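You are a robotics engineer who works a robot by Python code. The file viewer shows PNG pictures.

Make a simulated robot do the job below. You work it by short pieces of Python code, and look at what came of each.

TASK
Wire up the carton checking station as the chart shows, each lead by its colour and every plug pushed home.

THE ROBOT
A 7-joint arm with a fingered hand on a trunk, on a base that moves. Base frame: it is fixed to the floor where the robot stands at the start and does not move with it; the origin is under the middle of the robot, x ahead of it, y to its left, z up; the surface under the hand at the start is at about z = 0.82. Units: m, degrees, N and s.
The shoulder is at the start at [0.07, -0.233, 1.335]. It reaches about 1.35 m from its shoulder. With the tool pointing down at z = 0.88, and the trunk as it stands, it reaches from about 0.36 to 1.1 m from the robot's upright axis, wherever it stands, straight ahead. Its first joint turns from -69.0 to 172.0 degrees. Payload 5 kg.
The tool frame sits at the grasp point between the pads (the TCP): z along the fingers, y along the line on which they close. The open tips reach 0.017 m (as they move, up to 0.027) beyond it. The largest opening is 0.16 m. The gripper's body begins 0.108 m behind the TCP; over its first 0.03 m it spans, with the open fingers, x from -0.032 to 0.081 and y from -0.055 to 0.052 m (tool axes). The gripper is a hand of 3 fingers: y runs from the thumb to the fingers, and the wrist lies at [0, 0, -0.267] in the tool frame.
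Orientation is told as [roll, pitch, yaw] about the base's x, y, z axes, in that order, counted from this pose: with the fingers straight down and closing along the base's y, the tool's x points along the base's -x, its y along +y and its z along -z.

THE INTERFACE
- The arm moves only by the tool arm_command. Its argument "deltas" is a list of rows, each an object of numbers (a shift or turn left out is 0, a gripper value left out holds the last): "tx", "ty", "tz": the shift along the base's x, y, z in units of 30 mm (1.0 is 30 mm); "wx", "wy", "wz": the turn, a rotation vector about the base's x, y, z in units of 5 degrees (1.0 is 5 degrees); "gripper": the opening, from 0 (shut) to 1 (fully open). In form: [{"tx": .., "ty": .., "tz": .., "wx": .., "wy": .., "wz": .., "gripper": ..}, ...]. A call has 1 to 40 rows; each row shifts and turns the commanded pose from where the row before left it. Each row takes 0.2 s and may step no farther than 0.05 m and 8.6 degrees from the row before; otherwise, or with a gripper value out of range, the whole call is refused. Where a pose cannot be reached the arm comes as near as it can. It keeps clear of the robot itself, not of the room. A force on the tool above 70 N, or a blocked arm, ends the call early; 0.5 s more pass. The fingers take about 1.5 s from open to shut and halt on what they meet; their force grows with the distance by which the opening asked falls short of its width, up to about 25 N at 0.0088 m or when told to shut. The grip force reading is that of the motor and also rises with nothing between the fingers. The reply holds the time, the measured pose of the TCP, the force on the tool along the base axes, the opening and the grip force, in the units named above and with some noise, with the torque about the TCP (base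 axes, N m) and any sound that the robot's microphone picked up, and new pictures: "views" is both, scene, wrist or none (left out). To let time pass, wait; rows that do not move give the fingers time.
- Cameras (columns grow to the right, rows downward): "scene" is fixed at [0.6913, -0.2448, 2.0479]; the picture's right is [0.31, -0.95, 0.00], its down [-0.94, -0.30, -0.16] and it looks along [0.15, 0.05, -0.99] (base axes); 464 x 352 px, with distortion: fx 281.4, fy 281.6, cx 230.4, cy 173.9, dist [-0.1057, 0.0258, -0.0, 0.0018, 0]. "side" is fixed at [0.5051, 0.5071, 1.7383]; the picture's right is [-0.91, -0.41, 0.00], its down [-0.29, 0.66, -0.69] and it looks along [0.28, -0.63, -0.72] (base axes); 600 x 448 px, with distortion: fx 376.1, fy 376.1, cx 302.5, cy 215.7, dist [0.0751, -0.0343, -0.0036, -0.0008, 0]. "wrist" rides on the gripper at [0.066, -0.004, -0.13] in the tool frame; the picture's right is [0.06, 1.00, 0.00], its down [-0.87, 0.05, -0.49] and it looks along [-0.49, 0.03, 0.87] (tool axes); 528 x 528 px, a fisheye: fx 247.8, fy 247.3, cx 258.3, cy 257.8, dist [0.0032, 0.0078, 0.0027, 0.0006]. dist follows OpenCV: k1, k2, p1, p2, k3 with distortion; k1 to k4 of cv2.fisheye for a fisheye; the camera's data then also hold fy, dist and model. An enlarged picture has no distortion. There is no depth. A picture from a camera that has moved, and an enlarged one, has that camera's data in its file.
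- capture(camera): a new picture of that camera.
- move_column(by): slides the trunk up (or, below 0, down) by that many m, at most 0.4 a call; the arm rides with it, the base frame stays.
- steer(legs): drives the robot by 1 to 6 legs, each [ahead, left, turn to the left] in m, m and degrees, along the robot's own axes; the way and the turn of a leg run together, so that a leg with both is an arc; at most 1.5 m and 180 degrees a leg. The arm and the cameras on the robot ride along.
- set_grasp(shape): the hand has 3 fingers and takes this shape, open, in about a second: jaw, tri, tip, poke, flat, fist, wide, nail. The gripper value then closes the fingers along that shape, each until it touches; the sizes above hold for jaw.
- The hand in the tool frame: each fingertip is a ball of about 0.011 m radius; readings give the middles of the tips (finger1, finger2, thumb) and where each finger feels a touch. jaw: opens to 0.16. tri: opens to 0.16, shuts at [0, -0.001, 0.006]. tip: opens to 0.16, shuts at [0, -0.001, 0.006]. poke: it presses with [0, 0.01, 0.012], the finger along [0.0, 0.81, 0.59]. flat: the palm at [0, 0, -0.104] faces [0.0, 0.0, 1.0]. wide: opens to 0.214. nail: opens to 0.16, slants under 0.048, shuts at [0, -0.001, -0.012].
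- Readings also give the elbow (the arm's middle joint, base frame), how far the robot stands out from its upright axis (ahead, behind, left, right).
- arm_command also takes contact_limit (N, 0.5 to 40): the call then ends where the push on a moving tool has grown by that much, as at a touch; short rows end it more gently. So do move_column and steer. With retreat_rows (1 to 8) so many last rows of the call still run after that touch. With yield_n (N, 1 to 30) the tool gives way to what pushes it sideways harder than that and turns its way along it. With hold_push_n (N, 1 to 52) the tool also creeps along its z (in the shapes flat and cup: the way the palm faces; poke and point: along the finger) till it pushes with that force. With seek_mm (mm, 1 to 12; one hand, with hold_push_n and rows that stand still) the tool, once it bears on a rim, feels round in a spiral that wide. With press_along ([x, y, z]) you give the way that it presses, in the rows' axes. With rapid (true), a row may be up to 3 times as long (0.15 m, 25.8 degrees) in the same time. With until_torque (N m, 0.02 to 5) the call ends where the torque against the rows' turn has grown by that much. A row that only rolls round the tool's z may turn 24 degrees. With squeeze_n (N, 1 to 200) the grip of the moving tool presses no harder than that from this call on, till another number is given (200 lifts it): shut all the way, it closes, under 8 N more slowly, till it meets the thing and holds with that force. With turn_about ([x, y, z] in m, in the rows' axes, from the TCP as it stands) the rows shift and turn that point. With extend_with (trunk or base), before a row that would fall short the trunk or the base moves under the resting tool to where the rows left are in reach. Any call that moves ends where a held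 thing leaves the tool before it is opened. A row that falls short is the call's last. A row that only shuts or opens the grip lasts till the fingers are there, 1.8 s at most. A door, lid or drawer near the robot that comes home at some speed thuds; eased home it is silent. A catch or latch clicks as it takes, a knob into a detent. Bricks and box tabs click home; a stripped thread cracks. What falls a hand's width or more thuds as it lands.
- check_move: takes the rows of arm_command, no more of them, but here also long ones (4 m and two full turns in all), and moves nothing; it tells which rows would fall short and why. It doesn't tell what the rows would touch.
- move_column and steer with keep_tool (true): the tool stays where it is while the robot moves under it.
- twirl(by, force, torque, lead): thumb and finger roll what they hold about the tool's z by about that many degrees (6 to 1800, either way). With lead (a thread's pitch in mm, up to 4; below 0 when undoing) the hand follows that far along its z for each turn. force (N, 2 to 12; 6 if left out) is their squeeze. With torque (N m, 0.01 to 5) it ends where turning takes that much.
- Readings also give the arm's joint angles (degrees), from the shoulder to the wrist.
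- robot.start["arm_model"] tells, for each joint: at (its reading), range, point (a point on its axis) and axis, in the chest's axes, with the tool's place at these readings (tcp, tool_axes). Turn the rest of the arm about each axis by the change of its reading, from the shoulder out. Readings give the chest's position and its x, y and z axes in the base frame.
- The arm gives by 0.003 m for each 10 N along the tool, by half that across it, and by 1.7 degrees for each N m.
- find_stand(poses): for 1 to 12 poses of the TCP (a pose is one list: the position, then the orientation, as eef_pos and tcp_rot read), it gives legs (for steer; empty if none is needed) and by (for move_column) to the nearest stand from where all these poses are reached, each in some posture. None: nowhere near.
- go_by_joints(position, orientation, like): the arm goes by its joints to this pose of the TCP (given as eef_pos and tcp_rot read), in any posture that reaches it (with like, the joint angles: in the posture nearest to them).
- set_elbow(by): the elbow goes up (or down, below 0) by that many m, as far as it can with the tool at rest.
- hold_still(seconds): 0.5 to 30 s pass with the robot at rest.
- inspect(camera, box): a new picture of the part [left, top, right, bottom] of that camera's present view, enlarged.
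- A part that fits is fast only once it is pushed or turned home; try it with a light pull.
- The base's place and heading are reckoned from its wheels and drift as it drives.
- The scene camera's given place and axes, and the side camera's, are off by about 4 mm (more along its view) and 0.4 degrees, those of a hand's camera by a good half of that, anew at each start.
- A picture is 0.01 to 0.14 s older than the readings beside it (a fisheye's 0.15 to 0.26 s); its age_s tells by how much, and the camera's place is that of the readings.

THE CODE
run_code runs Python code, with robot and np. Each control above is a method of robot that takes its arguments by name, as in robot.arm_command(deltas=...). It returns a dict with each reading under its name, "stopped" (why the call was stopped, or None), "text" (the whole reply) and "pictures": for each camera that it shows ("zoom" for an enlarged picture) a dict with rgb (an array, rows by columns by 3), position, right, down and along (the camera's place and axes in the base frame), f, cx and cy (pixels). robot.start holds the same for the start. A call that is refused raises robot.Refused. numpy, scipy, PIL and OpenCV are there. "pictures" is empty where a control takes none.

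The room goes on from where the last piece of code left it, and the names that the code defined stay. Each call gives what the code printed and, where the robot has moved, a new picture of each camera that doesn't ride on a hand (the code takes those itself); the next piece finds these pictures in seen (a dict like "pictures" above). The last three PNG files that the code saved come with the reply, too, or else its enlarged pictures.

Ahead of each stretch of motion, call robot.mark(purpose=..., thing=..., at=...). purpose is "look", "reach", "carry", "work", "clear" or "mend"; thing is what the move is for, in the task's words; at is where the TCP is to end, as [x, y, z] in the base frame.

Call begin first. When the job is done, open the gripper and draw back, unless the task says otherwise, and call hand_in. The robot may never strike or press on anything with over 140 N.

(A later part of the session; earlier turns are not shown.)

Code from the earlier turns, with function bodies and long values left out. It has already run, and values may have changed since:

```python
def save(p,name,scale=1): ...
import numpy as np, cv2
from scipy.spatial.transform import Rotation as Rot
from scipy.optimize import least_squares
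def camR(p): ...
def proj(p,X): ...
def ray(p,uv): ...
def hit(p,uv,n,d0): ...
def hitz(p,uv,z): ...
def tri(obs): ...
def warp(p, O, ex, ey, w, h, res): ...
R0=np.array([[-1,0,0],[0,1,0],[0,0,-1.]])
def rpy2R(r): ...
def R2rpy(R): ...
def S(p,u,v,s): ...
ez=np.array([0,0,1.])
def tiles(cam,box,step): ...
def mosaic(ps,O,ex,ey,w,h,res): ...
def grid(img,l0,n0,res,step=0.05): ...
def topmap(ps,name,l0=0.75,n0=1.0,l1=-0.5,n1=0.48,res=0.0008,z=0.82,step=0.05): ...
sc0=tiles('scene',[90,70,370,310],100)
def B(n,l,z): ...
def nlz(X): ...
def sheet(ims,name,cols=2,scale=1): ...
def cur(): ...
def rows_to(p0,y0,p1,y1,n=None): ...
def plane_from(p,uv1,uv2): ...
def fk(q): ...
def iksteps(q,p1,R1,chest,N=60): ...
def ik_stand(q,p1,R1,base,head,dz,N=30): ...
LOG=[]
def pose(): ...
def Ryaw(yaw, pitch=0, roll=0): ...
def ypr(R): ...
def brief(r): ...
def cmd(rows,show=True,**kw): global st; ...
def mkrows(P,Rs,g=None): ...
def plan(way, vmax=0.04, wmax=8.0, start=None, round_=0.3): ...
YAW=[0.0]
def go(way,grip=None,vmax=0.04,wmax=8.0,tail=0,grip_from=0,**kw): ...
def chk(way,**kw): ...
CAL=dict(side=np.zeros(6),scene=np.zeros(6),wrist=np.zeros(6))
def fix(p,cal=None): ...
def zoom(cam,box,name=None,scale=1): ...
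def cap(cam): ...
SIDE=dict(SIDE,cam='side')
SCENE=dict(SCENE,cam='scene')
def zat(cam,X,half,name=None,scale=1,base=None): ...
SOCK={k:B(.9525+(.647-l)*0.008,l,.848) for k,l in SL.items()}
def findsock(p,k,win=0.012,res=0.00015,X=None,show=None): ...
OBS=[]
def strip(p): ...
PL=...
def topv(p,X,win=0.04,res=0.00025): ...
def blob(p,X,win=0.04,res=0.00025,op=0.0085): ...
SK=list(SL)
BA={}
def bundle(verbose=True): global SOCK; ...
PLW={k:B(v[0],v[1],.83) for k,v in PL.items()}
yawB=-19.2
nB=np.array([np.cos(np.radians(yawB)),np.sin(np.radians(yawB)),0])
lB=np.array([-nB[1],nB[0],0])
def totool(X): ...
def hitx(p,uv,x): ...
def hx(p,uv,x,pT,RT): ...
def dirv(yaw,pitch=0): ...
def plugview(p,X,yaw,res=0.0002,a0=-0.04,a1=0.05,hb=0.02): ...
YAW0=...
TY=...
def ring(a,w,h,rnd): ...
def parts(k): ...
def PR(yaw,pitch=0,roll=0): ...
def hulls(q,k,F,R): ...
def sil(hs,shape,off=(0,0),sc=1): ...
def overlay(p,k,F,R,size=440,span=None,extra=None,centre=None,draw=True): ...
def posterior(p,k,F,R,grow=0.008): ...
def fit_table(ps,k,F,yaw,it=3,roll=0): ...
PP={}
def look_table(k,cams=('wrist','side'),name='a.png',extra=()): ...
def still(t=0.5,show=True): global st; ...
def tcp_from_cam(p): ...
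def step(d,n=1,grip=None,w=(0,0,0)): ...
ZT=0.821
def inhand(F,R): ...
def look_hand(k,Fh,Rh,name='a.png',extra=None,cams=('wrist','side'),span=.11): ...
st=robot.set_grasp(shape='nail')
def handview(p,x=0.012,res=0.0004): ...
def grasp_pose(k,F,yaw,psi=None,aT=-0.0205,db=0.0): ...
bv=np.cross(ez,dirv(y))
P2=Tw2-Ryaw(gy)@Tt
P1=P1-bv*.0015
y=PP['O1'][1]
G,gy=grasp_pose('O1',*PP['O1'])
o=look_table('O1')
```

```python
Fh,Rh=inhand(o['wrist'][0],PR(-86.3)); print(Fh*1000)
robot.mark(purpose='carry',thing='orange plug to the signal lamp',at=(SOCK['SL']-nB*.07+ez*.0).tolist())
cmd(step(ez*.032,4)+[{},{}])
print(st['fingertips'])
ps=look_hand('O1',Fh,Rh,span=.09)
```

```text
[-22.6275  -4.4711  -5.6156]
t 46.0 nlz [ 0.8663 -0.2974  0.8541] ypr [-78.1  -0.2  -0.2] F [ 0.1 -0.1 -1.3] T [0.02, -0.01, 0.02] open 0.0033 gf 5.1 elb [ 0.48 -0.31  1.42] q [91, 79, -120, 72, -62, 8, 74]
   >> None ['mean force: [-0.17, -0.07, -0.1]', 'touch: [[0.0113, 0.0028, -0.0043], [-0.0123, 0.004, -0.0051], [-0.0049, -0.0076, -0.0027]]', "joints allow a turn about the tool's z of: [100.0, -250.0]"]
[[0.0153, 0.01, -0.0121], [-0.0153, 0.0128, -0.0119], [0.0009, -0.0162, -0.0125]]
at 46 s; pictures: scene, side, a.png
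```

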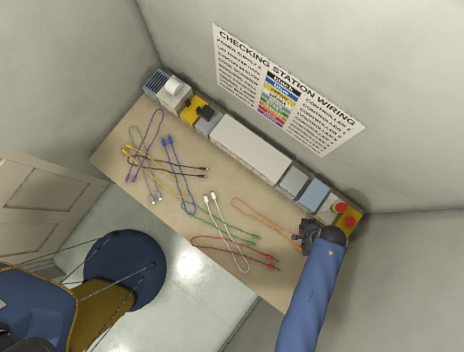

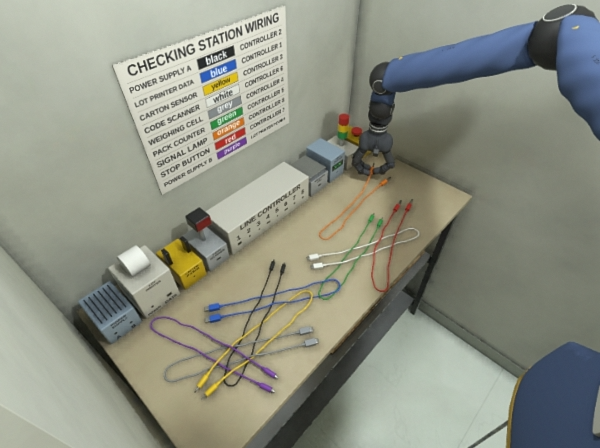

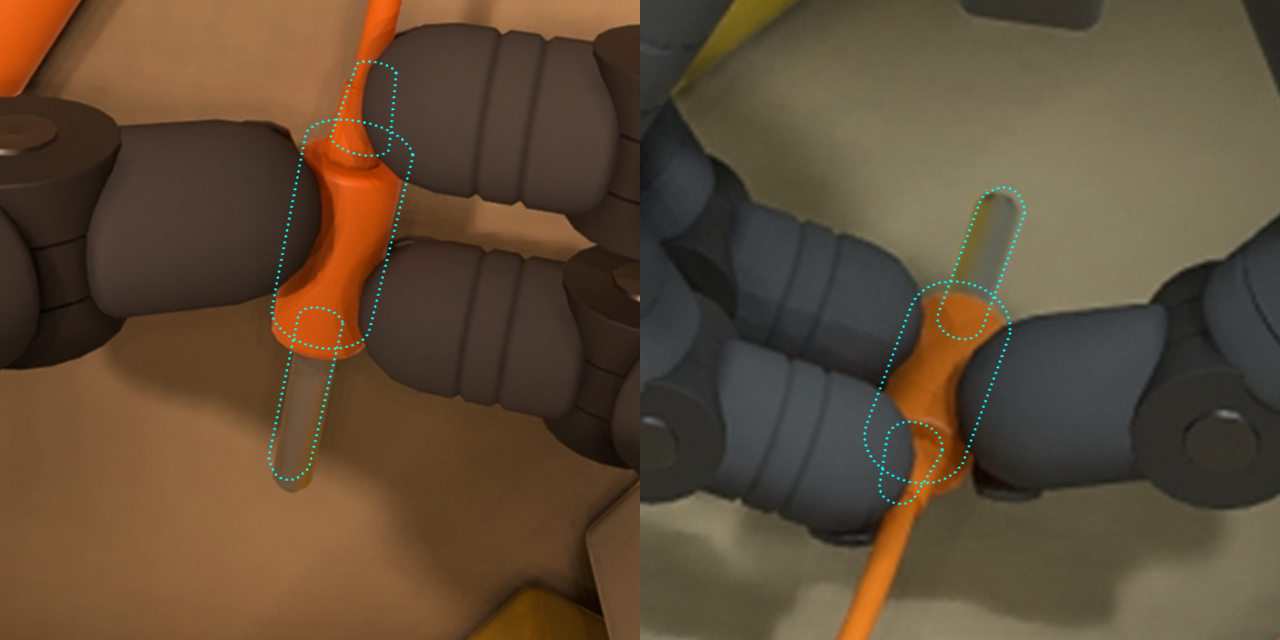

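```python
def handR(yaw,pitch=0,roll=0): return Ryaw(yaw,pitch,roll)
def plug_in_hand(Fx,Fy,Fz,psi,pitch=0,roll=0):
    # psi: hand yaw minus plug yaw; pitch>0: pin up
    return np.array([Fx,Fy,Fz]), R0.T@PR(-psi,pitch,roll)
def target_for(sock,k,Fh,Rh,gap,roll=0,lean=0):
    Rp=PR(yawB,lean,roll); RT=Rp@Rh.T
    tip=SOCK[sock]-nB*gap; F=tip-Rp[:,0]*TY[k[0]]['pl']
    return F-RT@Fh, ypr(RT)
Fh,Rh=plug_in_hand(-.0240,-.0046,-.0048,7.0)
P,A=target_for('SL','O1',Fh,Rh,.012); print(nlz(P),A)
go([((pose()[0]+P)/2-nB*.012+ez*.005,((pose()[1] is None) or (YAW[0]+A[0])/2,0,0)),(P,A)],vmax=.02,wmax=7,tail=2)
print((nlz(pose()[0]-P))*1000,st['fingertips'])
def look_sock(k,sock,Fh,Rh,name='a.png',cams=('wrist','side'),span=.075,draw=True,size=760):
    pT,RT=pose(); F=pT+RT@Fh; R=RT@Rh; sh=[]; out={}
    C=F+R[:,0]*(TY[k[0]]['pl']-.014)
    for cam in cams:
        p=zat(cam,C,{'scene':20,'side':22,'wrist':72}[cam]); f=findsock(p,sock,win=.009)
        im=overlay(p,k,F,R,size=size,span=span,extra=[SOCK[sock]],centre=C,draw=draw); M=overlay.M.copy()
        if f: print(cam,'socket',nlz(f['X']-SOCK[sock])*1000,f['size']*1000)
        sh.append(im); out[cam]=dict(p=p,M=M,f=f)
    sheet(sh,name,cols=len(cams)); return out
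V=look_sock('O1','SL',Fh,Rh,span=.1)
```

```text
[ 0.8953 -0.3154  0.8464] [-12.2   0.    0. ]
t 48.7 nlz [ 0.8975 -0.316   0.8451] ypr [-12.1   0.4   0.3] F [1.1 1.  0.1] T [0.03, -0.01, 0.0] open 0.0031 gf 4.7 elb [ 0.51 -0.28  1.41] q [90, 75, -122, 64, -60, 13, 5]
   >> None ['mean force: [0.46, -0.49, -0.09]', 'touch: [[0.0119, 0.0029, -0.0035], [-0.012, 0.0036, -0.0053], [-0.0044, -0.0086, -0.0032]]', "joints allow a turn about the tool's z of: [170.0, -180.0]"]
[ 2.225  -0.5957 -1.261 ] [[0.0153, 0.01, -0.0121], [-0.0153, 0.0128, -0.0119], [0.0009, -0.0162, -0.0125]]
wrist socket [-0.     -0.6801  1.5867] [7.5 7.5]
at 49 s; pictures: scene, side, a.png
```

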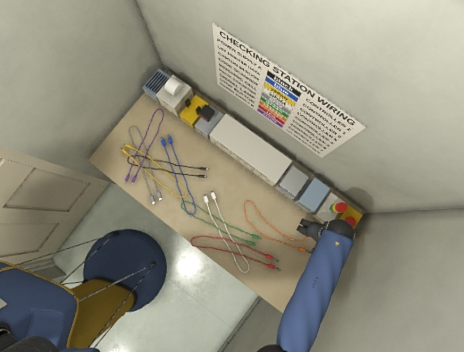

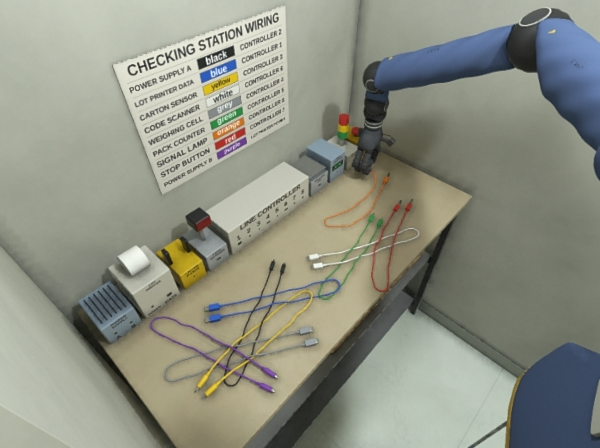

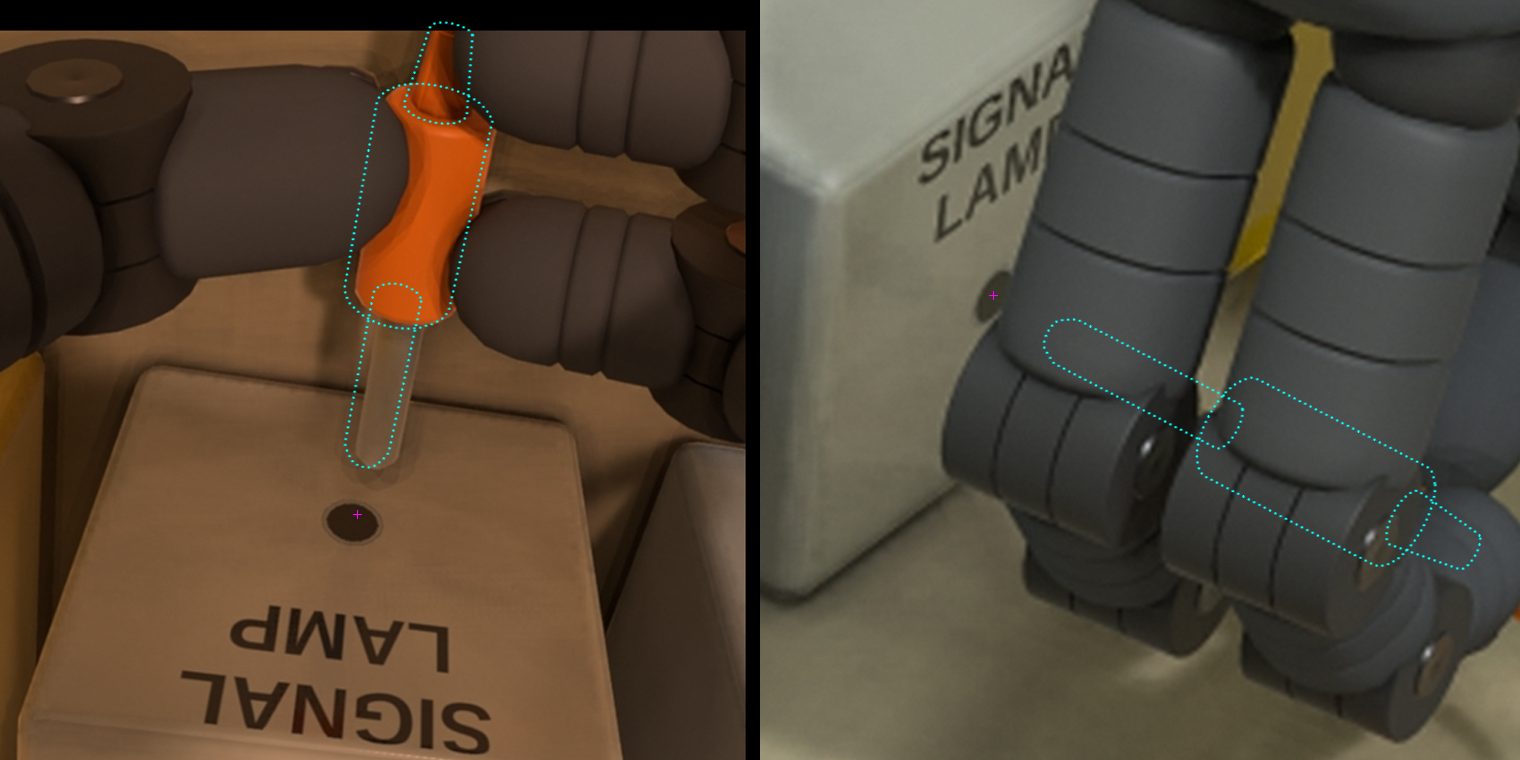

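```python
OBS.append(('SL',strip(V['wrist']['p']),V['wrist']['f']['uv']))
TOBS=[]; TX={}
def addT(name,k,p,F,yaw,sig=1):
    for j,a in enumerate((0.0,-.028)):
        X=F+dirv(yaw)*a; TOBS.append((name+str(j),TY[k[0]]['h']/2,strip(p),proj(fix(p),X),sig)); TX.setdefault(name+str(j),X.copy())
def best(ps,X): return min(ps,key=lambda p:np.linalg.norm(proj(fix(p),X)-np.array(p['rgb'].shape[1::-1])/2))
sh=[]
for k in PL:
    if k[0]=='O': continue
    F=PLW[k]+dirv(YAW0[k])*.014; F[2]=ZT+TY[k[0]]['h']/2
    p=zat('scene',F,24) if k[0] not in 'RN' else best(sc0,F)
    f,y=fit_table([p],k,F,YAW0[k],it=4); sh.append(overlay(p,k,f,PR(y),size=220,span=.075))
    p2=zat('side',f,30); f2,y2=fit_table([p2],k,f,y); sh.append(overlay(p2,k,f2,PR(y2),size=220,span=.075))
    print(k,nlz(f),round(y,1),nlz(f2-f)[:2]*1000,round(y2-y,1)); PP[k]=(f,y); tmp_=(p,f,y,p2,f2,y2); globals().setdefault('PF',{})[k]=tmp_
sheet(sh,'a.png',cols=8)
```

```text
R1 [ 0.7113 -0.2479  0.828 ] -97.9 [-0.7542  1.4761] 0.9
R2 [ 0.684  -0.2777  0.828 ] -94.4 [-0.7243  1.0524] 0.3
N1 [ 0.7457 -0.1507  0.8265] -93.7 [-0.3797  0.3956] -0.2
N2 [ 0.713  -0.1533  0.8265] -92.7 [-0.0508  0.934 ] 0.4
W1 [0.7816 0.1254 0.8255] 38.7 [-1.0739 -2.2509] -1.0
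W2 [0.7501 0.1405 0.8255] 34.0 [-0.1631 -1.7024] 0.0
K1 [0.8493 0.2095 0.8265] -78.2 [-0.3695  0.5923] -0.2
K2 [0.8187 0.1948 0.8265] -77.4 [-0.1975  0.3109] -0.2
B1 [0.8635 0.4344 0.8272] 38.1 [-0.7047  0.7328] -0.1
B2 [0.8353 0.4527 0.8272] 39.6 [-0.575   0.9965] -0.6
G1 [0.6228 0.2959 0.8255] -144.1 [ 0.1614 -1.5406] 1.3
G2 [0.5909 0.31   0.8255] -143.3 [ 0.9211 -1.4507] 1.1
P1 [0.6055 0.4375 0.8265] 173.7 [0.6648 0.5951] -2.0
P2 [0.5896 0.4649 0.8265] 179.1 [0.2597 0.3797] 0.0
Y1 [0.7171 0.5734 0.8265] 82.7 [-0.1383 -0.7716] 1.9
Y2 [0.6895 0.5725 0.8265] 67.8 [ 1.0779 -0.8221] 2.2
at 49 s; pictures: a.png
```

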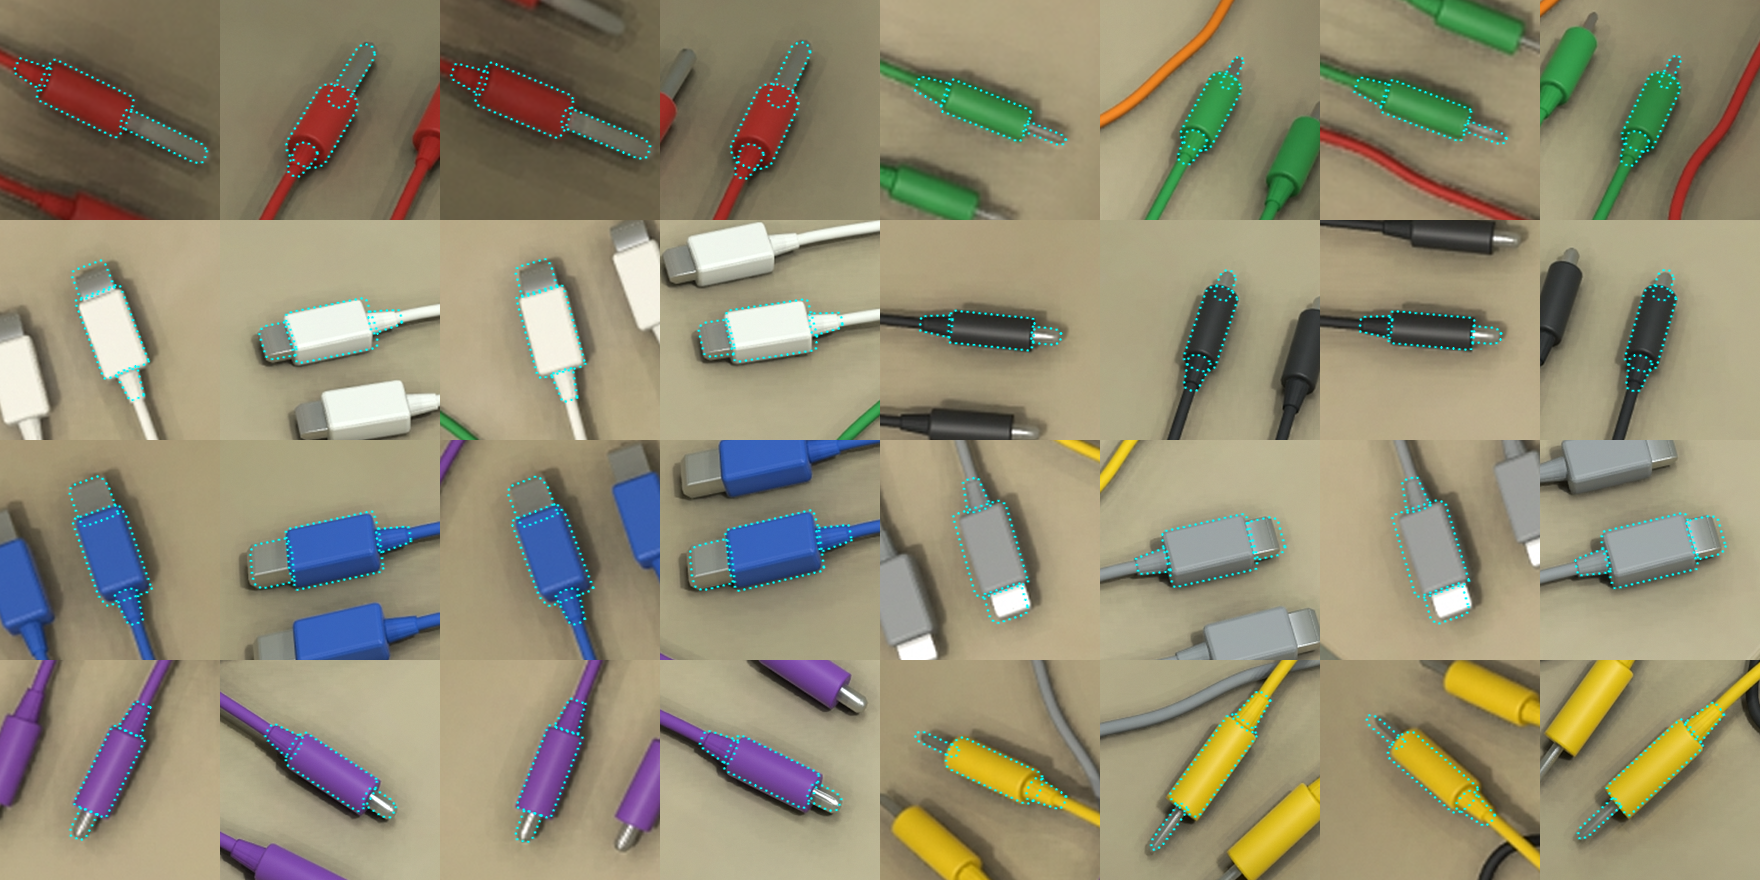

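```python
for k,(p,f,y,p2,f2,y2) in PF.items():
    if k[0] in 'WG': continue
    addT(k+'a',k,p,f,y,1.5); addT(k+'a',k,p2,f2,y2,1.5)
pw=V['wrist']['p']; pT,RT=pose(); CW=(np.asarray(pw['position'])-pT)@RT; RW=camR(pw)@RT; print(CW,RW)
def vwrist(P,A,stid):
    R=Ryaw(*A); r=RW@R.T
    return dict(cam='wrist',st=stid,position=B(*P)+R@CW,right=r[0],down=r[1],along=r[2],f=1000.,cx=0.,cy=0.,rgb=None)
VS={17:((.8415,-.2219,.98),(-79.9,-.4,0)),19:((.8657,-.2880,.8621),(-88.2,.3,0)),21:((.8681,-.2947,.85),(-88.3,-.1,0)),23:((.8692,-.2946,.8389),(-88.3,-.1,0)),29:((.8387,-.2878,.886),(-87.8,-.2,.1)),38:((.8638,-.2985,.8346),(-78.8,-.1,.2)),40:((.8675,-.2985,.8279),(-78.1,.1,.1))}
for nm,yw,lst in [('O1a',-101.05,[(17,.8716,-.3184),(19,.872,-.3199),(21,.8726,-.319),(23,.8723,-.3203),('side',.8706,-.3169),('scene',.8715,-.318)]),('O1b',-87.45,[(29,.8767,-.3198),(38,.8775,-.3196),(40,.8772,-.3192),('side',.8749,-.3175)]),('O2b',-100.4,[(29,.8366,-.3249),('side',.8344,-.3223)])]:
    for c,n_,l_ in lst:
        p={'side':SIDE,'scene':SCENE}.get(c) or vwrist(*VS[c],1000+c)
        addT(nm,'O',p,B(n_,l_,.8281),yw,1.5)
def bundle(verbose=True):
    global SOCK
    tk=sorted({o[0] for o in TOBS}); sts=sorted({o[1]['st'] for o in OBS if o[1]['cam']=='wrist'}|{o[2]['st'] for o in TOBS if o[2]['cam']=='wrist'})
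    ti={k:i for i,k in enumerate(tk)}; si={k:i for i,k in enumerate(sts)}
    allo=[(p,uv,1.0) for k,p,uv in OBS]+[(p,uv,s) for k,h,p,uv,s in TOBS]
    C=np.array([p['position'] for p,_,_ in allo]); RR=np.array([camR(p) for p,_,_ in allo]); Dm=np.array([camR(p)@ray(p,uv) for p,uv,_ in allo]); Dm/=np.linalg.norm(Dm,axis=1)[:,None]
    ci=np.array([('side','scene','wrist').index(p['cam']) for p,_,_ in allo]); ei=np.array([si[p['st']] if p['cam']=='wrist' else len(sts) for p,_,_ in allo])
    sg=np.array([{'side':.00025,'scene':.0004,'wrist':.00015}[p['cam']]*s for p,_,s in allo])
    ski=np.array([SK.index(o[0]) for o in OBS]); tki=np.array([ti[o[0]] for o in TOBS]); th=np.array([o[1] for o in TOBS]); nS=len(SK)
    def unpack(x):
        i=22; ls=x[i:i+nS]; i+=nS; dz=x[i:i+2*nS].reshape(-1,2); i+=2*nS; pp=x[i:i+2*len(tk)].reshape(-1,2); i+=2*len(tk); e=x[i:].reshape(-1,6)
        S_=(x[18]+x[19]*ls+dz[:,0])[:,None]*nB+ls[:,None]*lB+(x[20]+dz[:,1])[:,None]*ez
        return x[:18].reshape(3,6),S_,pp,e,dz
    def res(x):
        cal,S_,pp,e,dz=unpack(x); X=np.vstack([S_[ski],np.c_[pp[tki],x[21]+th]])
        c=cal[ci]+np.vstack([e,np.zeros(6)])[ei]
        v=Rot.from_rotvec(c[:,3:]).apply(np.einsum('nij,nj->ni',RR,X-C)-c[:,:3])
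        r=np.cross(v,Dm)/sg[:,None]
        return np.r_[r.ravel(),cal[0]/np.array([.006,.006,.008,.007,.007,.007]),cal[1]/np.array([.006,.006,.008,.007,.007,.007]),cal[2]/np.array([.002,.002,.003,.004,.004,.004]),(e/np.array([.0002]*3+[.0015]*3)).ravel(),dz.ravel()/.00015,(x[21]-ZT)/.0005,[(S_[SK.index(k)]@nB-v_)/.0006 for k,v_ in FELT_N],[(S_[SK.index(k)][2]-v_)/.0006 for k,v_ in FELT_Z]]
    x0=np.r_[CAL['side'],CAL['scene'],CAL['wrist'],BA['n0'],BA['sl'],BA['z0'],ZT,[nlz(SOCK[k])[1] for k in SK],np.zeros(2*nS),np.ravel([TX[k][:2] for k in tk]),np.zeros(6*len(sts))]
    s=least_squares(res,x0,loss='soft_l1',x_scale=0.001,f_scale=1.5); cal,S_,pp,e,dz=unpack(s.x)
    CAL.update(side=cal[0].copy(),scene=cal[1].copy(),wrist=cal[2].copy()); SOCK={k:S_[i].copy() for i,k in enumerate(SK)}
    sd=np.sqrt(np.diag(np.linalg.inv(s.jac.T@s.jac))); BA.update(n0=s.x[18],sl=s.x[19],z0=s.x[20],zt=s.x[21])
    print('plane',s.x[18:22],'+-',sd[18:22],'wrist',CAL['wrist']*1000)
    if verbose:
        for i,k in enumerate(('side','scene','wrist')): print(k,CAL[k]*1000,'+-',sd[6*i:6*i+6]*1000)
        print({k:round(float(nlz(v)[1]),4) for k,v in SOCK.items()})
        r=np.linalg.norm(res(s.x)[:3*len(allo)].reshape(-1,3),axis=1); names=[(o[0],o[1]['cam']) for o in OBS]+[(o[0],o[2]['cam']) for o in TOBS]
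        print('rms',np.sqrt((r**2).mean()),[(n,round(float(x),1)) for n,x in zip(names,r) if x>2.5]); print('pose noise',np.abs(e).max(0)*1000)
FELT_N=[];FELT_Z=[]
bundle()
V=look_sock('O1','SL',Fh,Rh,span=.1,cams=('wrist',),size=1000)
```

```text
[ 0.0662 -0.004  -0.1303] [[ 0.0638  0.9979  0.0016]
 [-0.8685  0.0563 -0.4925]
 [-0.4916  0.03    0.8704]]
plane [0.9609 0.001  0.8526 0.821 ] +- [0.0006 0.0016 0.0007 0.0005] wrist [-0.2632  0.5918 -0.1541  2.6951 -2.4094 -2.1616]
side [-4.6019  0.3677  5.0066 -2.9342  1.1435 -3.9478] +- [1.7788 1.9909 1.3954 1.6162 1.42   1.6466]
scene [-4.1543  0.6469 -5.321  -2.1639 -9.0498 -5.286 ] +- [2.5711 3.3745 1.2305 2.733  1.9493 1.5382]
wrist [-0.2632  0.5918 -0.1541  2.6951 -2.4094 -2.1616] +- [0.5016 0.5618 0.7779 1.8557 1.2178 1.7414]
{'A': 0.6358, 'B': 0.5958, 'PP': 0.5357, 'PD': 0.4858, 'CS': 0.4061, 'SC': 0.3211, '1': 0.2414, '2': 0.2014, '3': 0.1615, '4': 0.1214, '5': 0.0815, '6': 0.0414, '7': 0.0016, '8': -0.0384, 'WC': -0.1262, 'PC': -0.2232, 'SL': -0.3181, 'SB': -0.408}
rms 0.5865786608443113 []
pose noise [0.1454 0.2076 0.5097 2.6793 1.9752 1.8347]
wrist socket [-0.     -0.1295 -0.0018] [7.65 7.35]
at 49 s; pictures: a.png
```

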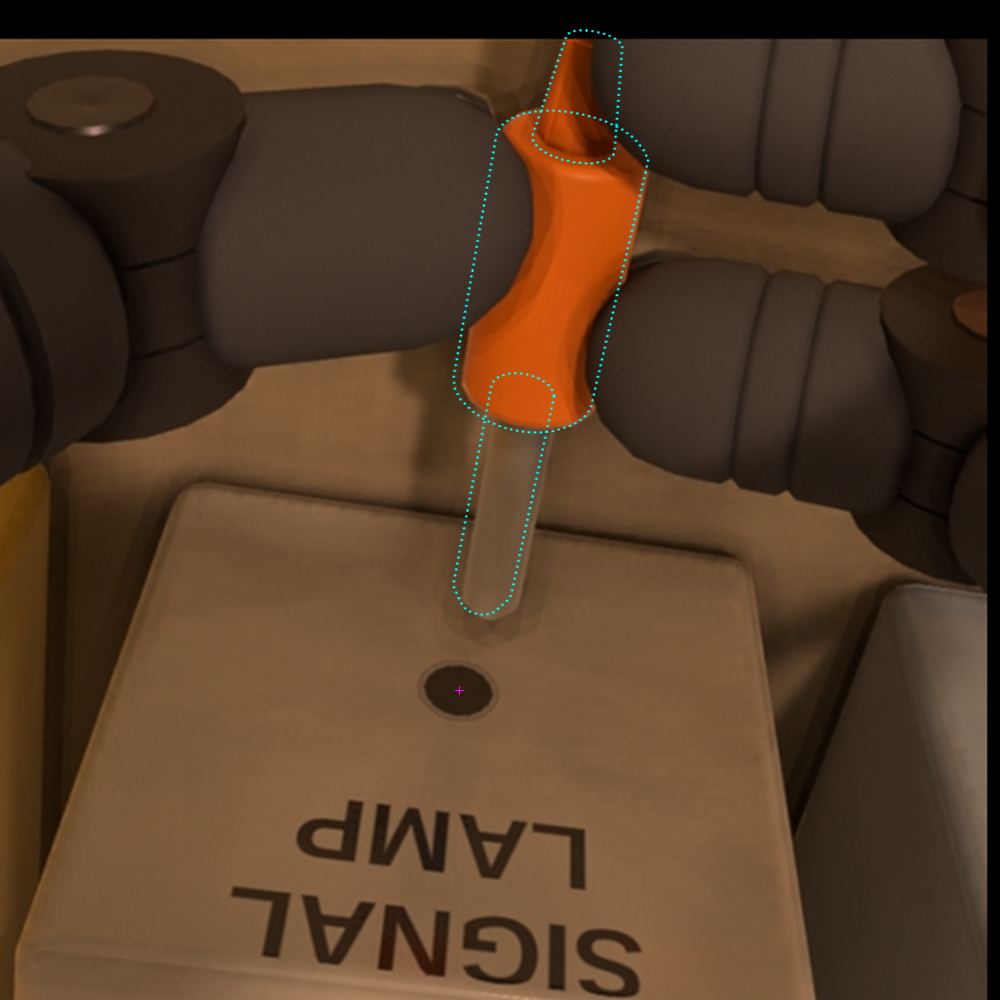

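```python
lib4=r'''
def hand_spheres(tips):
    S_=[]
    for i,t in enumerate(tips):
        t=np.array(t); s=1 if i<2 else -1; r=.0108 if i<2 else .0122
        dip=t+np.array([0,s*.0255,-.009]); pip=np.array([t[0],s*(abs(t[1])*.45+.057),-.058]); base=np.array([t[0],s*.038,-.105])
        for a,b,r0,r1 in ((t,dip,r,r+.001),(dip,pip,r+.003,r+.004),(pip,base,r+.005,r+.005)):
            for u in np.linspace(0,1,9): S_.append((a+(b-a)*u,r0+(r1-r0)*u))
        S_.append((t+np.array([0,-s*.002,.010]),.006))
    return S_
def hand_mask(p,pT,RT,tips):
    q=fix(p); m=np.zeros(p['rgb'].shape[:2],np.uint8); Rc=camR(q); t=np.linspace(0,2*np.pi,20,endpoint=False)
    for c,r in hand_spheres(tips):
        X=pT+RT@c; v=X-q['position']
        if v@Rc[2]<.03: continue
        v/=np.linalg.norm(v); e1=np.cross(v,Rc[1]); e1/=np.linalg.norm(e1); e2=np.cross(v,e1)
        uv=proj(q,X+r*(np.cos(t)[:,None]*e1+np.sin(t)[:,None]*e2))
        if np.abs(uv).max()<1e4: cv2.fillConvexPoly(m,np.round(uv).astype(np.int32),1)
    return m
def snap(cams=('wrist','side'),C=None):
    pT,RT=pose(); out=[]
    for cam in cams:
        p=zat(cam,pT+RT@np.array([-.022,-.004,-.004]) if C is None else C,{'scene':20,'side':22,'wrist':80}[cam]); p['pT'],p['RT'],p['tips']=pT,RT,st['fingertips']; out.append(p)
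    return out
def outline(q,k,F,R,ds=0.0008):
    # 3D points on the visible outline, their 2D normals and part number
    Ps=parts(k); uvs=[proj(q,F+P@R.T) for P in Ps]; idx=[cv2.convexHull(u.astype(np.float32),returnPoints=False)[:,0] for u in uvs]
    hs=[u[i].astype(np.float32) for u,i in zip(uvs,idx)]; ppm=q['f']/np.linalg.norm(F-q['position']); out=[]
    cl=(q['position']-F)@R
    for j,(P,u,i) in enumerate(zip(Ps,uvs,idx)):
        cen=u[i].mean(0)
        for a,b in zip(i,np.roll(i,-1)):
            d=u[b]-u[a]; L=np.linalg.norm(d)
            if L<1e-6: continue
            nrm=np.array([d[1],-d[0]])/L
            if nrm@(u[a]-cen)<0: nrm=-nrm
            m=max(1,int(L/ppm/ds))
            for t in (np.arange(m)+.5)/m:
                x=u[a]+d*t; X=P[a]+(P[b]-P[a])*t
                if j>0 and cv2.pointPolygonTest(hs[0],(float(x[0]),float(x[1])),True)>-.0007*ppm: continue
                if j==0 and cl[0]<-.028 and cv2.pointPolygonTest(hs[1],(float(x[0]),float(x[1])),True)>-.0007*ppm: continue
                if j==1 and X[0]<-.0375: continue
                out.append((X,nrm,j,min(1,L/ppm/ds/m)))
    return out
def fit_hand(ps,k,h0,sig=(.004,.003,.0012,8,4,4),it=6,verbose=True,rng=(.003,.002,.0015,.001,.0008,.0008)):
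    h=np.array(h0,float); sig=np.array(sig,float)
    if TY[k[0]]['rnd']: sig[5]=.01
    pre=[]
    for p in ps:
        lab=cv2.cvtColor(p['rgb'].astype(np.float32)/255,cv2.COLOR_RGB2LAB); lab=cv2.GaussianBlur(lab,(0,0),1.0 if p['cam']=='wrist' else .7)
        pre.append((fix(p),lab,hand_mask(p,p['pT'],p['RT'],p['tips'])|p.get('mask',0)))
    def FR(h,p):
        Fh,Rh=plug_in_hand(*h); return p['pT']+p['RT']@Fh,p['RT']@Rh
    for n in range(it):
        M=[]
        for p,(q,lab,mask) in zip(ps,pre):
            F,R=FR(h,p); ol=outline(q,k,F,R); ppm=q['f']/np.linalg.norm(F-q['position']); H,W=mask.shape
            X=np.array([o[0] for o in ol]); N=np.array([o[1] for o in ol]); w0=np.array([o[3] for o in ol]); uv=proj(q,F+X@R.T)
            r=rng[min(n,len(rng)-1)]*ppm; t=np.linspace(-r-1,r+1,41); G=(uv[:,None]+t[None,:,None]*N[:,None]).astype(np.float32)
            L=cv2.remap(lab,G[...,0],G[...,1],cv2.INTER_LINEAR,borderMode=cv2.BORDER_REPLICATE); mk=cv2.remap(mask,G[...,0],G[...,1],cv2.INTER_NEAREST,borderValue=1)
            g=np.linalg.norm(np.gradient(L,axis=1)*np.array([.8,1,1]),axis=2)/(t[1]-t[0])*(mk==0); gs=g*np.exp(-.5*(t/r/1.1)**2)
            j=gs.argmax(1); ii=np.arange(len(j)); ok=(j>0)&(j<40)&(mk[:,20]==0)&(mk[ii,np.clip(j-1,0,40)]==0)&(mk[ii,np.clip(j+1,0,40)]==0)&(g[ii,j]>.5)
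            w=np.sqrt(w0*np.minimum(1,g[ii,j]/2))[ok]; s=(.00025 if p['cam']=='wrist' else .0004)*ppm*2
            M.append((p,q,X[ok],N[ok],G[ii,j][ok],w/s))
        def res(x):
            hh=h0+x*sig; out=[]
            for p,q,X,N,T,w in M:
                F,R=FR(hh,p)
                if len(X): out.append(((proj(q,F+X@R.T)-T)*N).sum(1)*w)
            return np.concatenate(out+[x])
        s=least_squares(res,(h-h0)/sig,loss='cauchy',f_scale=.7 if n>1 else 1.5); h=h0+s.x*sig
    sd=np.sqrt(np.diag(np.linalg.inv(s.jac.T@s.jac+1e-6*np.eye(6))))*sig
    Fh,Rh=plug_in_hand(*h); tip=Fh+Rh[:,0]*TY[k[0]]['pl']
    if verbose: print('hand fit F',(h[:3]*1000).round(1),'psi,pitch,roll',h[3:].round(1),'tip',(tip*1000).round(1),'+-',(sd[:3]*1000).round(1),sd[3:].round(1))
    fit_hand.M=M
    return h
def show_hand(ps,k,h,name='a.png',span=.085,size=600,extra=None,cols=None):
    sh=[]; Fh,Rh=plug_in_hand(*h)
    for p in ps:
        F=p['pT']+p['RT']@Fh; R=p['RT']@Rh
        sh.append(overlay(p,k,F,R,size=size,span=span,centre=F+R[:,0]*(TY[k[0]]['pl']-.032)/2,extra=extra))
    sheet(sh,name,cols=cols or len(sh))
'''
open('lib4.py','w').write(lib4); exec(lib4)
rl=[L[2] for L in LOG if L][-2]; print(rl['t'])
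for p in ps: p['pT'],p['RT'],p['tips']=np.array(rl['eef_pos']),rpy2R(rl['tcp_rot']),rl['fingertips']
h0=np.array([-.0240,-.0046,-.0048,7,0,0])
h1=fit_hand(ps,'O1',h0); fit_hand(ps[:1],'O1',h0)
ps2=snap(('wrist',)); h2=fit_hand(ps2,'O1',h1,sig=(.002,.002,.0005,4,1.5,1))
show_hand(ps+ps2,'O1',h1)
```

```text
46.0
hand fit F [-26.9  -4.9  -2.9] psi,pitch,roll [ 6.3  2.2 -0. ] tip [-54.7  -8.   -4. ] +- [0.6 0.1 0.7] [0.2 0.7 0. ]
hand fit F [-25.8  -5.   -4.3] psi,pitch,roll [6.5 2.1 0. ] tip [-53.6  -8.2  -5.3] +- [0.9 0.1 1.1] [0.2 0.9 0. ]
hand fit F [-24.9  -3.9  -3.3] psi,pitch,roll [ 6.3  2.8 -0. ] tip [-52.7  -6.9  -4.7] +- [0.9 0.1 1.2] [0.2 0.9 0. ]
at 49 s; pictures: a.png
```

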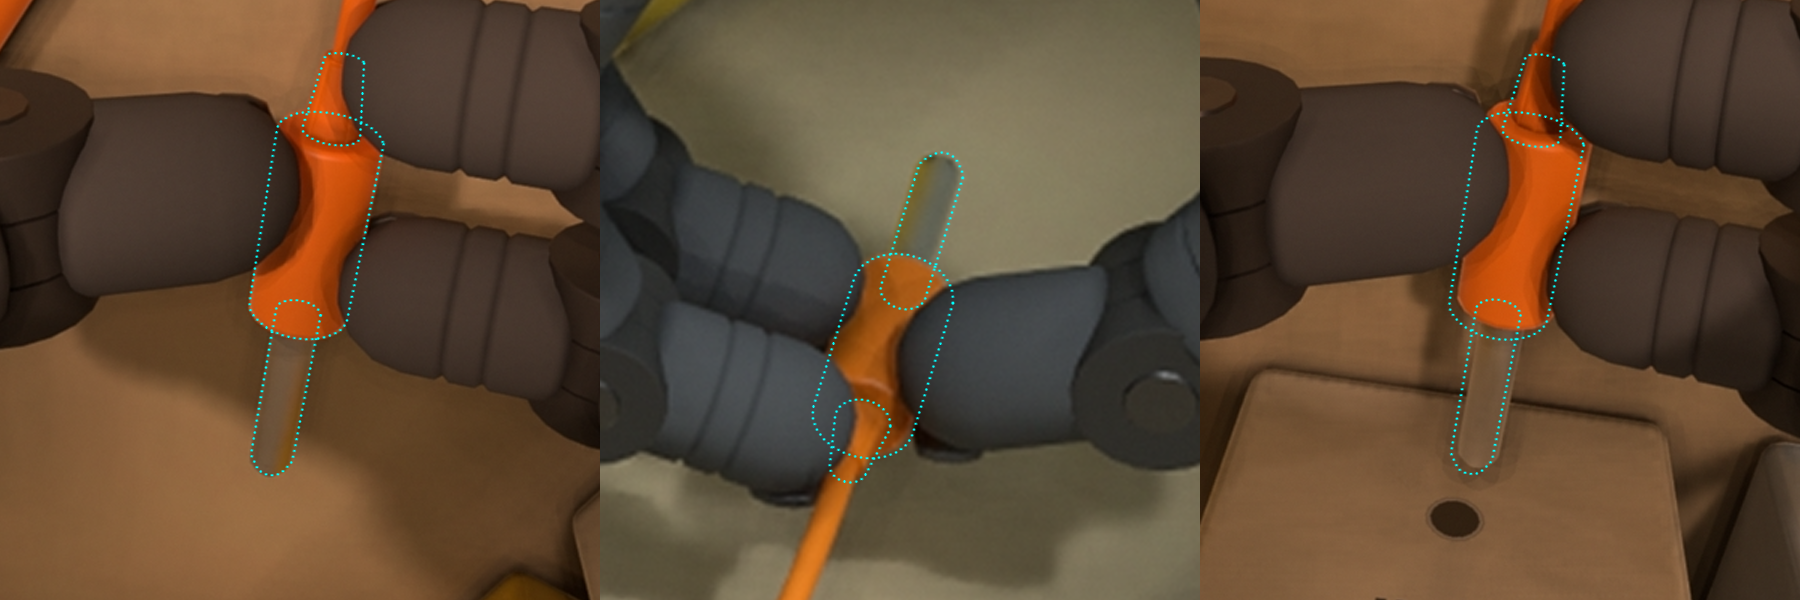

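```python
print('last',nlz(st['eef_pos']),st['tcp_rot'])
for i in range(3):
    p=cap('wrist'); print(nlz(p['position']),p['along'],p['age_s'])
cs=[];rs=[]
for i in range(3):
    r=robot.arm_command(deltas=[{}],views='wrist') if False else None
    still(show=False); p=cap('wrist'); pT,RT=pose(); cs.append((p['position']-pT)@RT); rs.append(camR(p)@RT); print(nlz(pT),st['tcp_rot'],nlz(p['position']),cs[-1],Rot.from_matrix(rs[-1]@RW.T).as_rotvec()*1000)
pS=robot.start['pictures']['wrist']; R_=rpy2R(robot.start['tcp_rot']); print((pS['position']-robot.start['eef_pos'])@R_,Rot.from_matrix(camR(pS)@R_@RW.T).as_rotvec()*1000)
for p in ps[:1]+ps2: print((p['position']-p['pT'])@p['RT'],Rot.from_matrix(camR(p)@p['RT']@RW.T).as_rotvec()*1000)
```

```text
last [ 0.8975 -0.316   0.8451] [0.3, 0.4, -12.1]
[ 0.8334 -0.3287  0.9758] [ 0.482  -0.068  -0.8736] 0.169
[ 0.8334 -0.3287  0.9758] [ 0.482  -0.068  -0.8736] 0.169
[ 0.8334 -0.3287  0.9758] [ 0.482  -0.068  -0.8736] 0.169
[ 0.8976 -0.3161  0.845 ] [0.2, 0.4, -12.1] [ 0.8334 -0.3286  0.9757] [ 0.0661 -0.004  -0.1303] [ 0.1031 -0.444  -1.8634]
[ 0.8976 -0.3161  0.845 ] [0.2, 0.3, -12.2] [ 0.8334 -0.3287  0.9757] [ 0.066  -0.0042 -0.1304] [-1.6408 -1.2907 -0.5333]
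[ 0.8975 -0.3161  0.845 ] [0.2, 0.3, -12.2] [ 0.8334 -0.3287  0.9757] [ 0.0659 -0.0042 -0.1304] [-1.6378 -1.2412 -0.5827]
[ 0.0669 -0.005  -0.1302] [-2.9844  1.3815 -2.2313]
[ 0.0641 -0.0048 -0.1309] [-4.039   1.4804 -3.8033]
[ 0.0662 -0.004  -0.1303] [-0.  0. -0.]
at 50 s; pictures: scene, side
```

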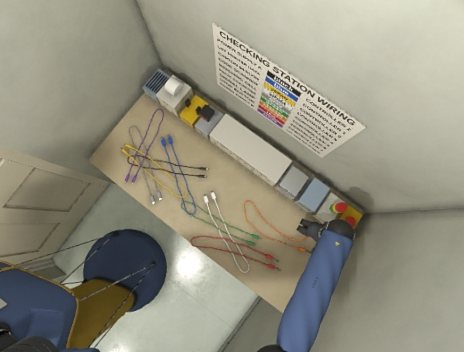

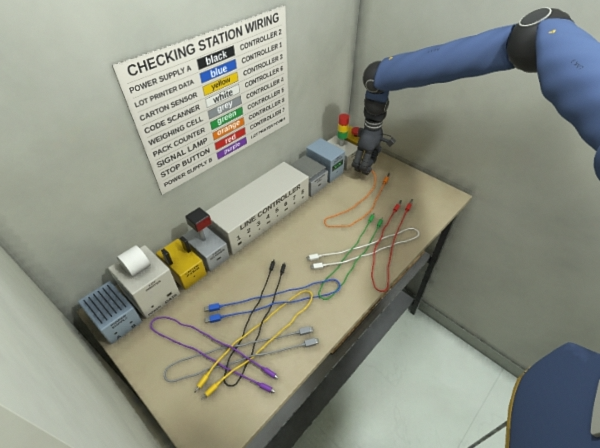

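```python
CW=np.array([.066,-.0041,-.1304]); RW=Rot.from_rotvec(np.array([-1.0,-.9,-.9])/1000).as_matrix()@RW
U_,_,V_=np.linalg.svd(RW); RW=U_@V_
def pose_of(p):
    U_,_,V_=np.linalg.svd(camR(p).T@RW); RT=U_@V_; return np.asarray(p['position'])-RT@CW,RT
def sync(maxn=6):
    global st
    last=None
    for i in range(maxn):
        p=cap('wrist'); P,R=pose_of(p)
        if last is not None and np.linalg.norm(P-last)<.00015: break
        last=P
    st=dict(st); st['eef_pos']=P.tolist(); st['tcp_rot']=R2rpy(R).tolist(); return p
_snap=snap
def snap(cams=('wrist','side'),C=None):
    sync(); return _snap(cams,C)
P_,R_=pose_of(ps[0])
for p in ps: p['pT'],p['RT']=P_,R_
h1=fit_hand(ps,'O1',h0)
ps2=snap(('wrist',)); h2=fit_hand(ps2,'O1',h1,sig=(.002,.002,.0003,4,.7,1))
def tip_err(k,sock,h,S_=None):
    pT,RT=pose(); Fh,Rh=plug_in_hand(*h); R=RT@Rh; tip=pT+RT@Fh+R[:,0]*TY[k[0]]['pl']
    e=nlz(tip-(SOCK[sock] if S_ is None else S_)); a=Rot.from_matrix(R).as_euler('ZYX',degrees=True)
    print('tip-socket n,l,z mm',(e*1000).round(1),'plug yaw err, pitch, roll',round(a[0]-yawB,1),round(-a[1],1),round(a[2],1)); return e
tip_err('O1','SL',h1); tip_err('O1','SL',h2)
show_hand(ps+ps2,'O1',h1)
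```

```text
hand fit F [-25.1  -3.8  -3. ] psi,pitch,roll [6.1 2.3 0. ] tip [-52.9  -6.7  -4.1] +- [0.5 0.1 0.6] [0.2 0.7 0. ]
hand fit F [-24.5  -3.8  -3.9] psi,pitch,roll [6.4 2.5 0. ] tip [-52.3  -6.9  -5.2] +- [0.7 0.1 0.9] [0.2 0.6 0. ]
tip-socket n,l,z mm [-9.5  1.6 -3.9] plug yaw err, pitch, roll 0.9 2.0 0.2
tip-socket n,l,z mm [-10.1   1.4  -2.8] plug yaw err, pitch, roll 0.7 2.1 0.2
at 50 s; pictures: a.png
```

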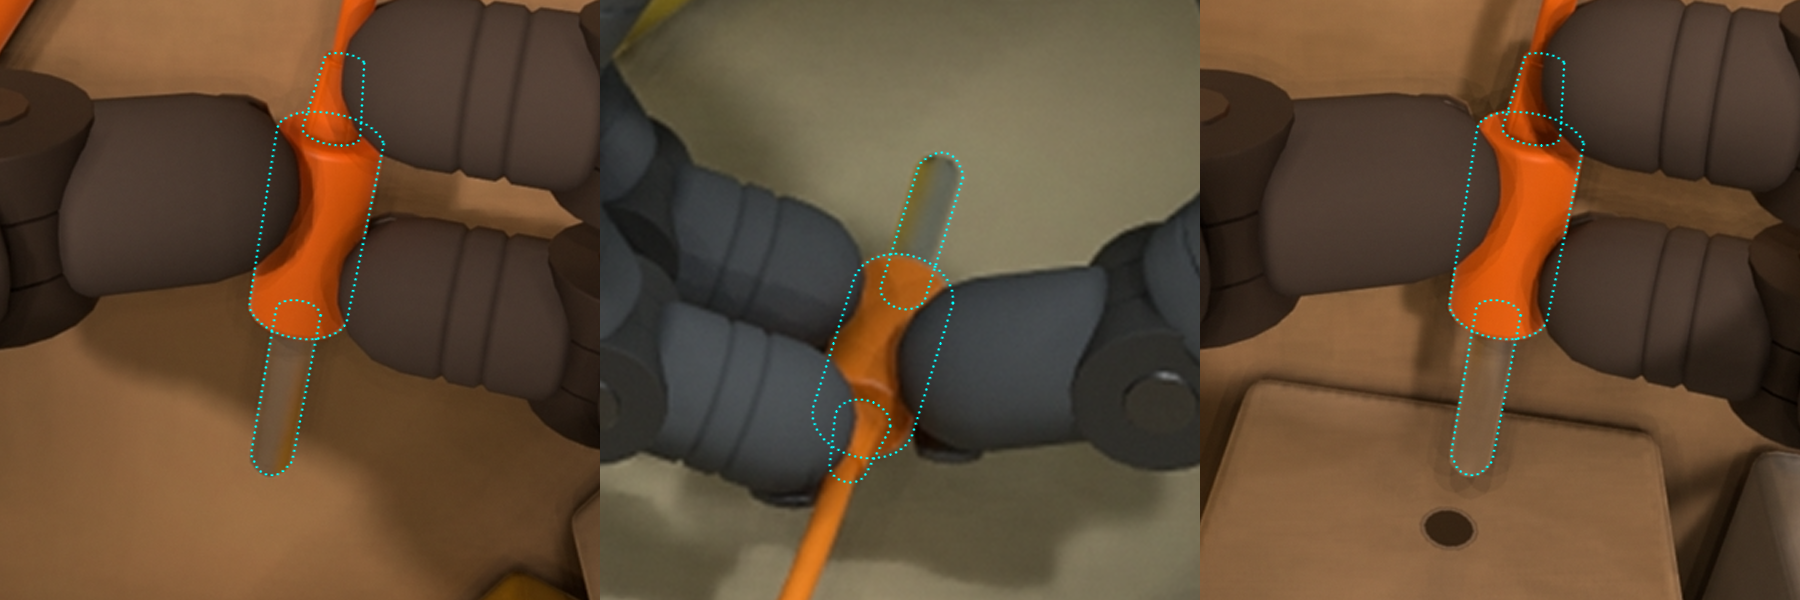

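```python
h=(h1*2+h2)/3; Fh,Rh=plug_in_hand(*h)
P,A=target_for('SL','O1',Fh,Rh,.004,lean=1.0); print(nlz(P),A)
robot.mark(purpose='work',thing='orange plug into the signal lamp',at=(P+nB*.032).tolist())
go([(P,A)],vmax=.004,tail=2); sync(); e=tip_err('O1','SL',h)
V=look_sock('O1','SL',Fh,Rh,span=.06,cams=('wrist',),size=700)
```

```text
[ 0.9032 -0.317   0.8494] [-13.       1.3698   0.1488]
t 51.2 nlz [ 0.9017 -0.3178  0.8492] ypr [-12.7   1.3  -0.2] F [-0.2 -0.5 -0.1] T [0.0, -0.02, -0.03] open 0.0031 gf 5.1 elb [ 0.52 -0.27  1.41] q [90, 73, -122, 62, -62, 14, 5]
   >> None ['mean force: [-0.22, -0.1, 0.01]', 'touch: [[0.0121, 0.0032, -0.0038], [-0.012, 0.0044, -0.0054], [-0.0053, -0.0079, -0.0031]]', "joints allow a turn about the tool's z of: [170.0, -180.0]"]
tip-socket n,l,z mm [-3.5 -0.6 -0. ] plug yaw err, pitch, roll 0.3 1.2 -0.3
wrist socket [ 0.     -0.5565  0.0739] [7.5  6.15]
at 51 s; pictures: scene, side, a.png
```

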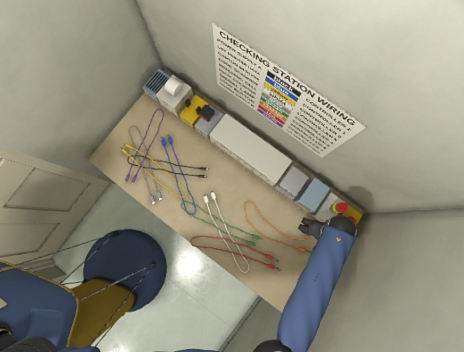

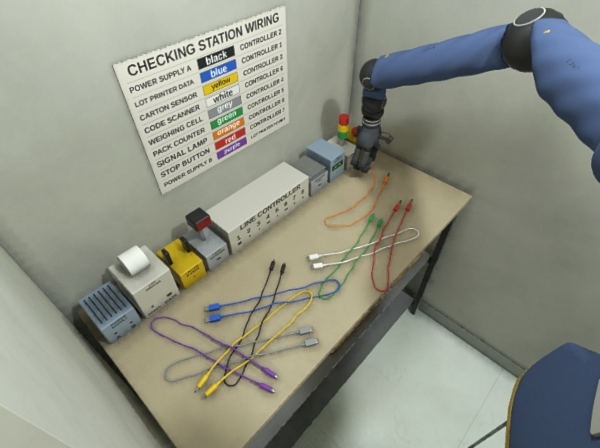

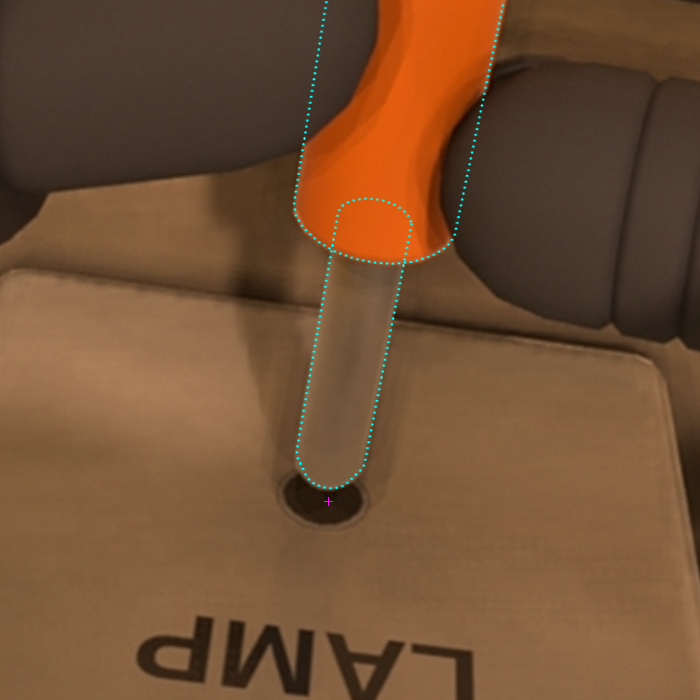

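```python
cmd(step(nB*.012+lB*.0002,8),contact_limit=3); sync(); e=tip_err('O1','SL',h); print(st['fingertips'])
V=look_sock('O1','SL',Fh,Rh,span=.08,cams=('wrist',),size=700)
```

```text
t 53.2 nlz [ 0.9136 -0.317   0.8497] ypr [-12.7   1.3  -0.2] F [ 0.9 -0.1  0.6] T [0.01, 0.03, -0.04] open 0.003 gf 4.8 elb [ 0.53 -0.27  1.41] q [89, 72, -122, 60, -62, 15, 5]
   >> None ['touch: [[0.0107, 0.0031, -0.004], [-0.0129, 0.0044, -0.0043], [-0.0057, -0.0079, -0.0032]]', "joints allow a turn about the tool's z of: [180.0, -180.0]"]
tip-socket n,l,z mm [ 7.5  0.3 -0. ] plug yaw err, pitch, roll 0.3 1.1 -0.3
[[0.0153, 0.01, -0.0121], [-0.0153, 0.0128, -0.0119], [0.0009, -0.0162, -0.0125]]
wrist socket [-0.      1.9891  2.6542] [7.05 5.55]
at 53 s; pictures: scene, side, a.png
```

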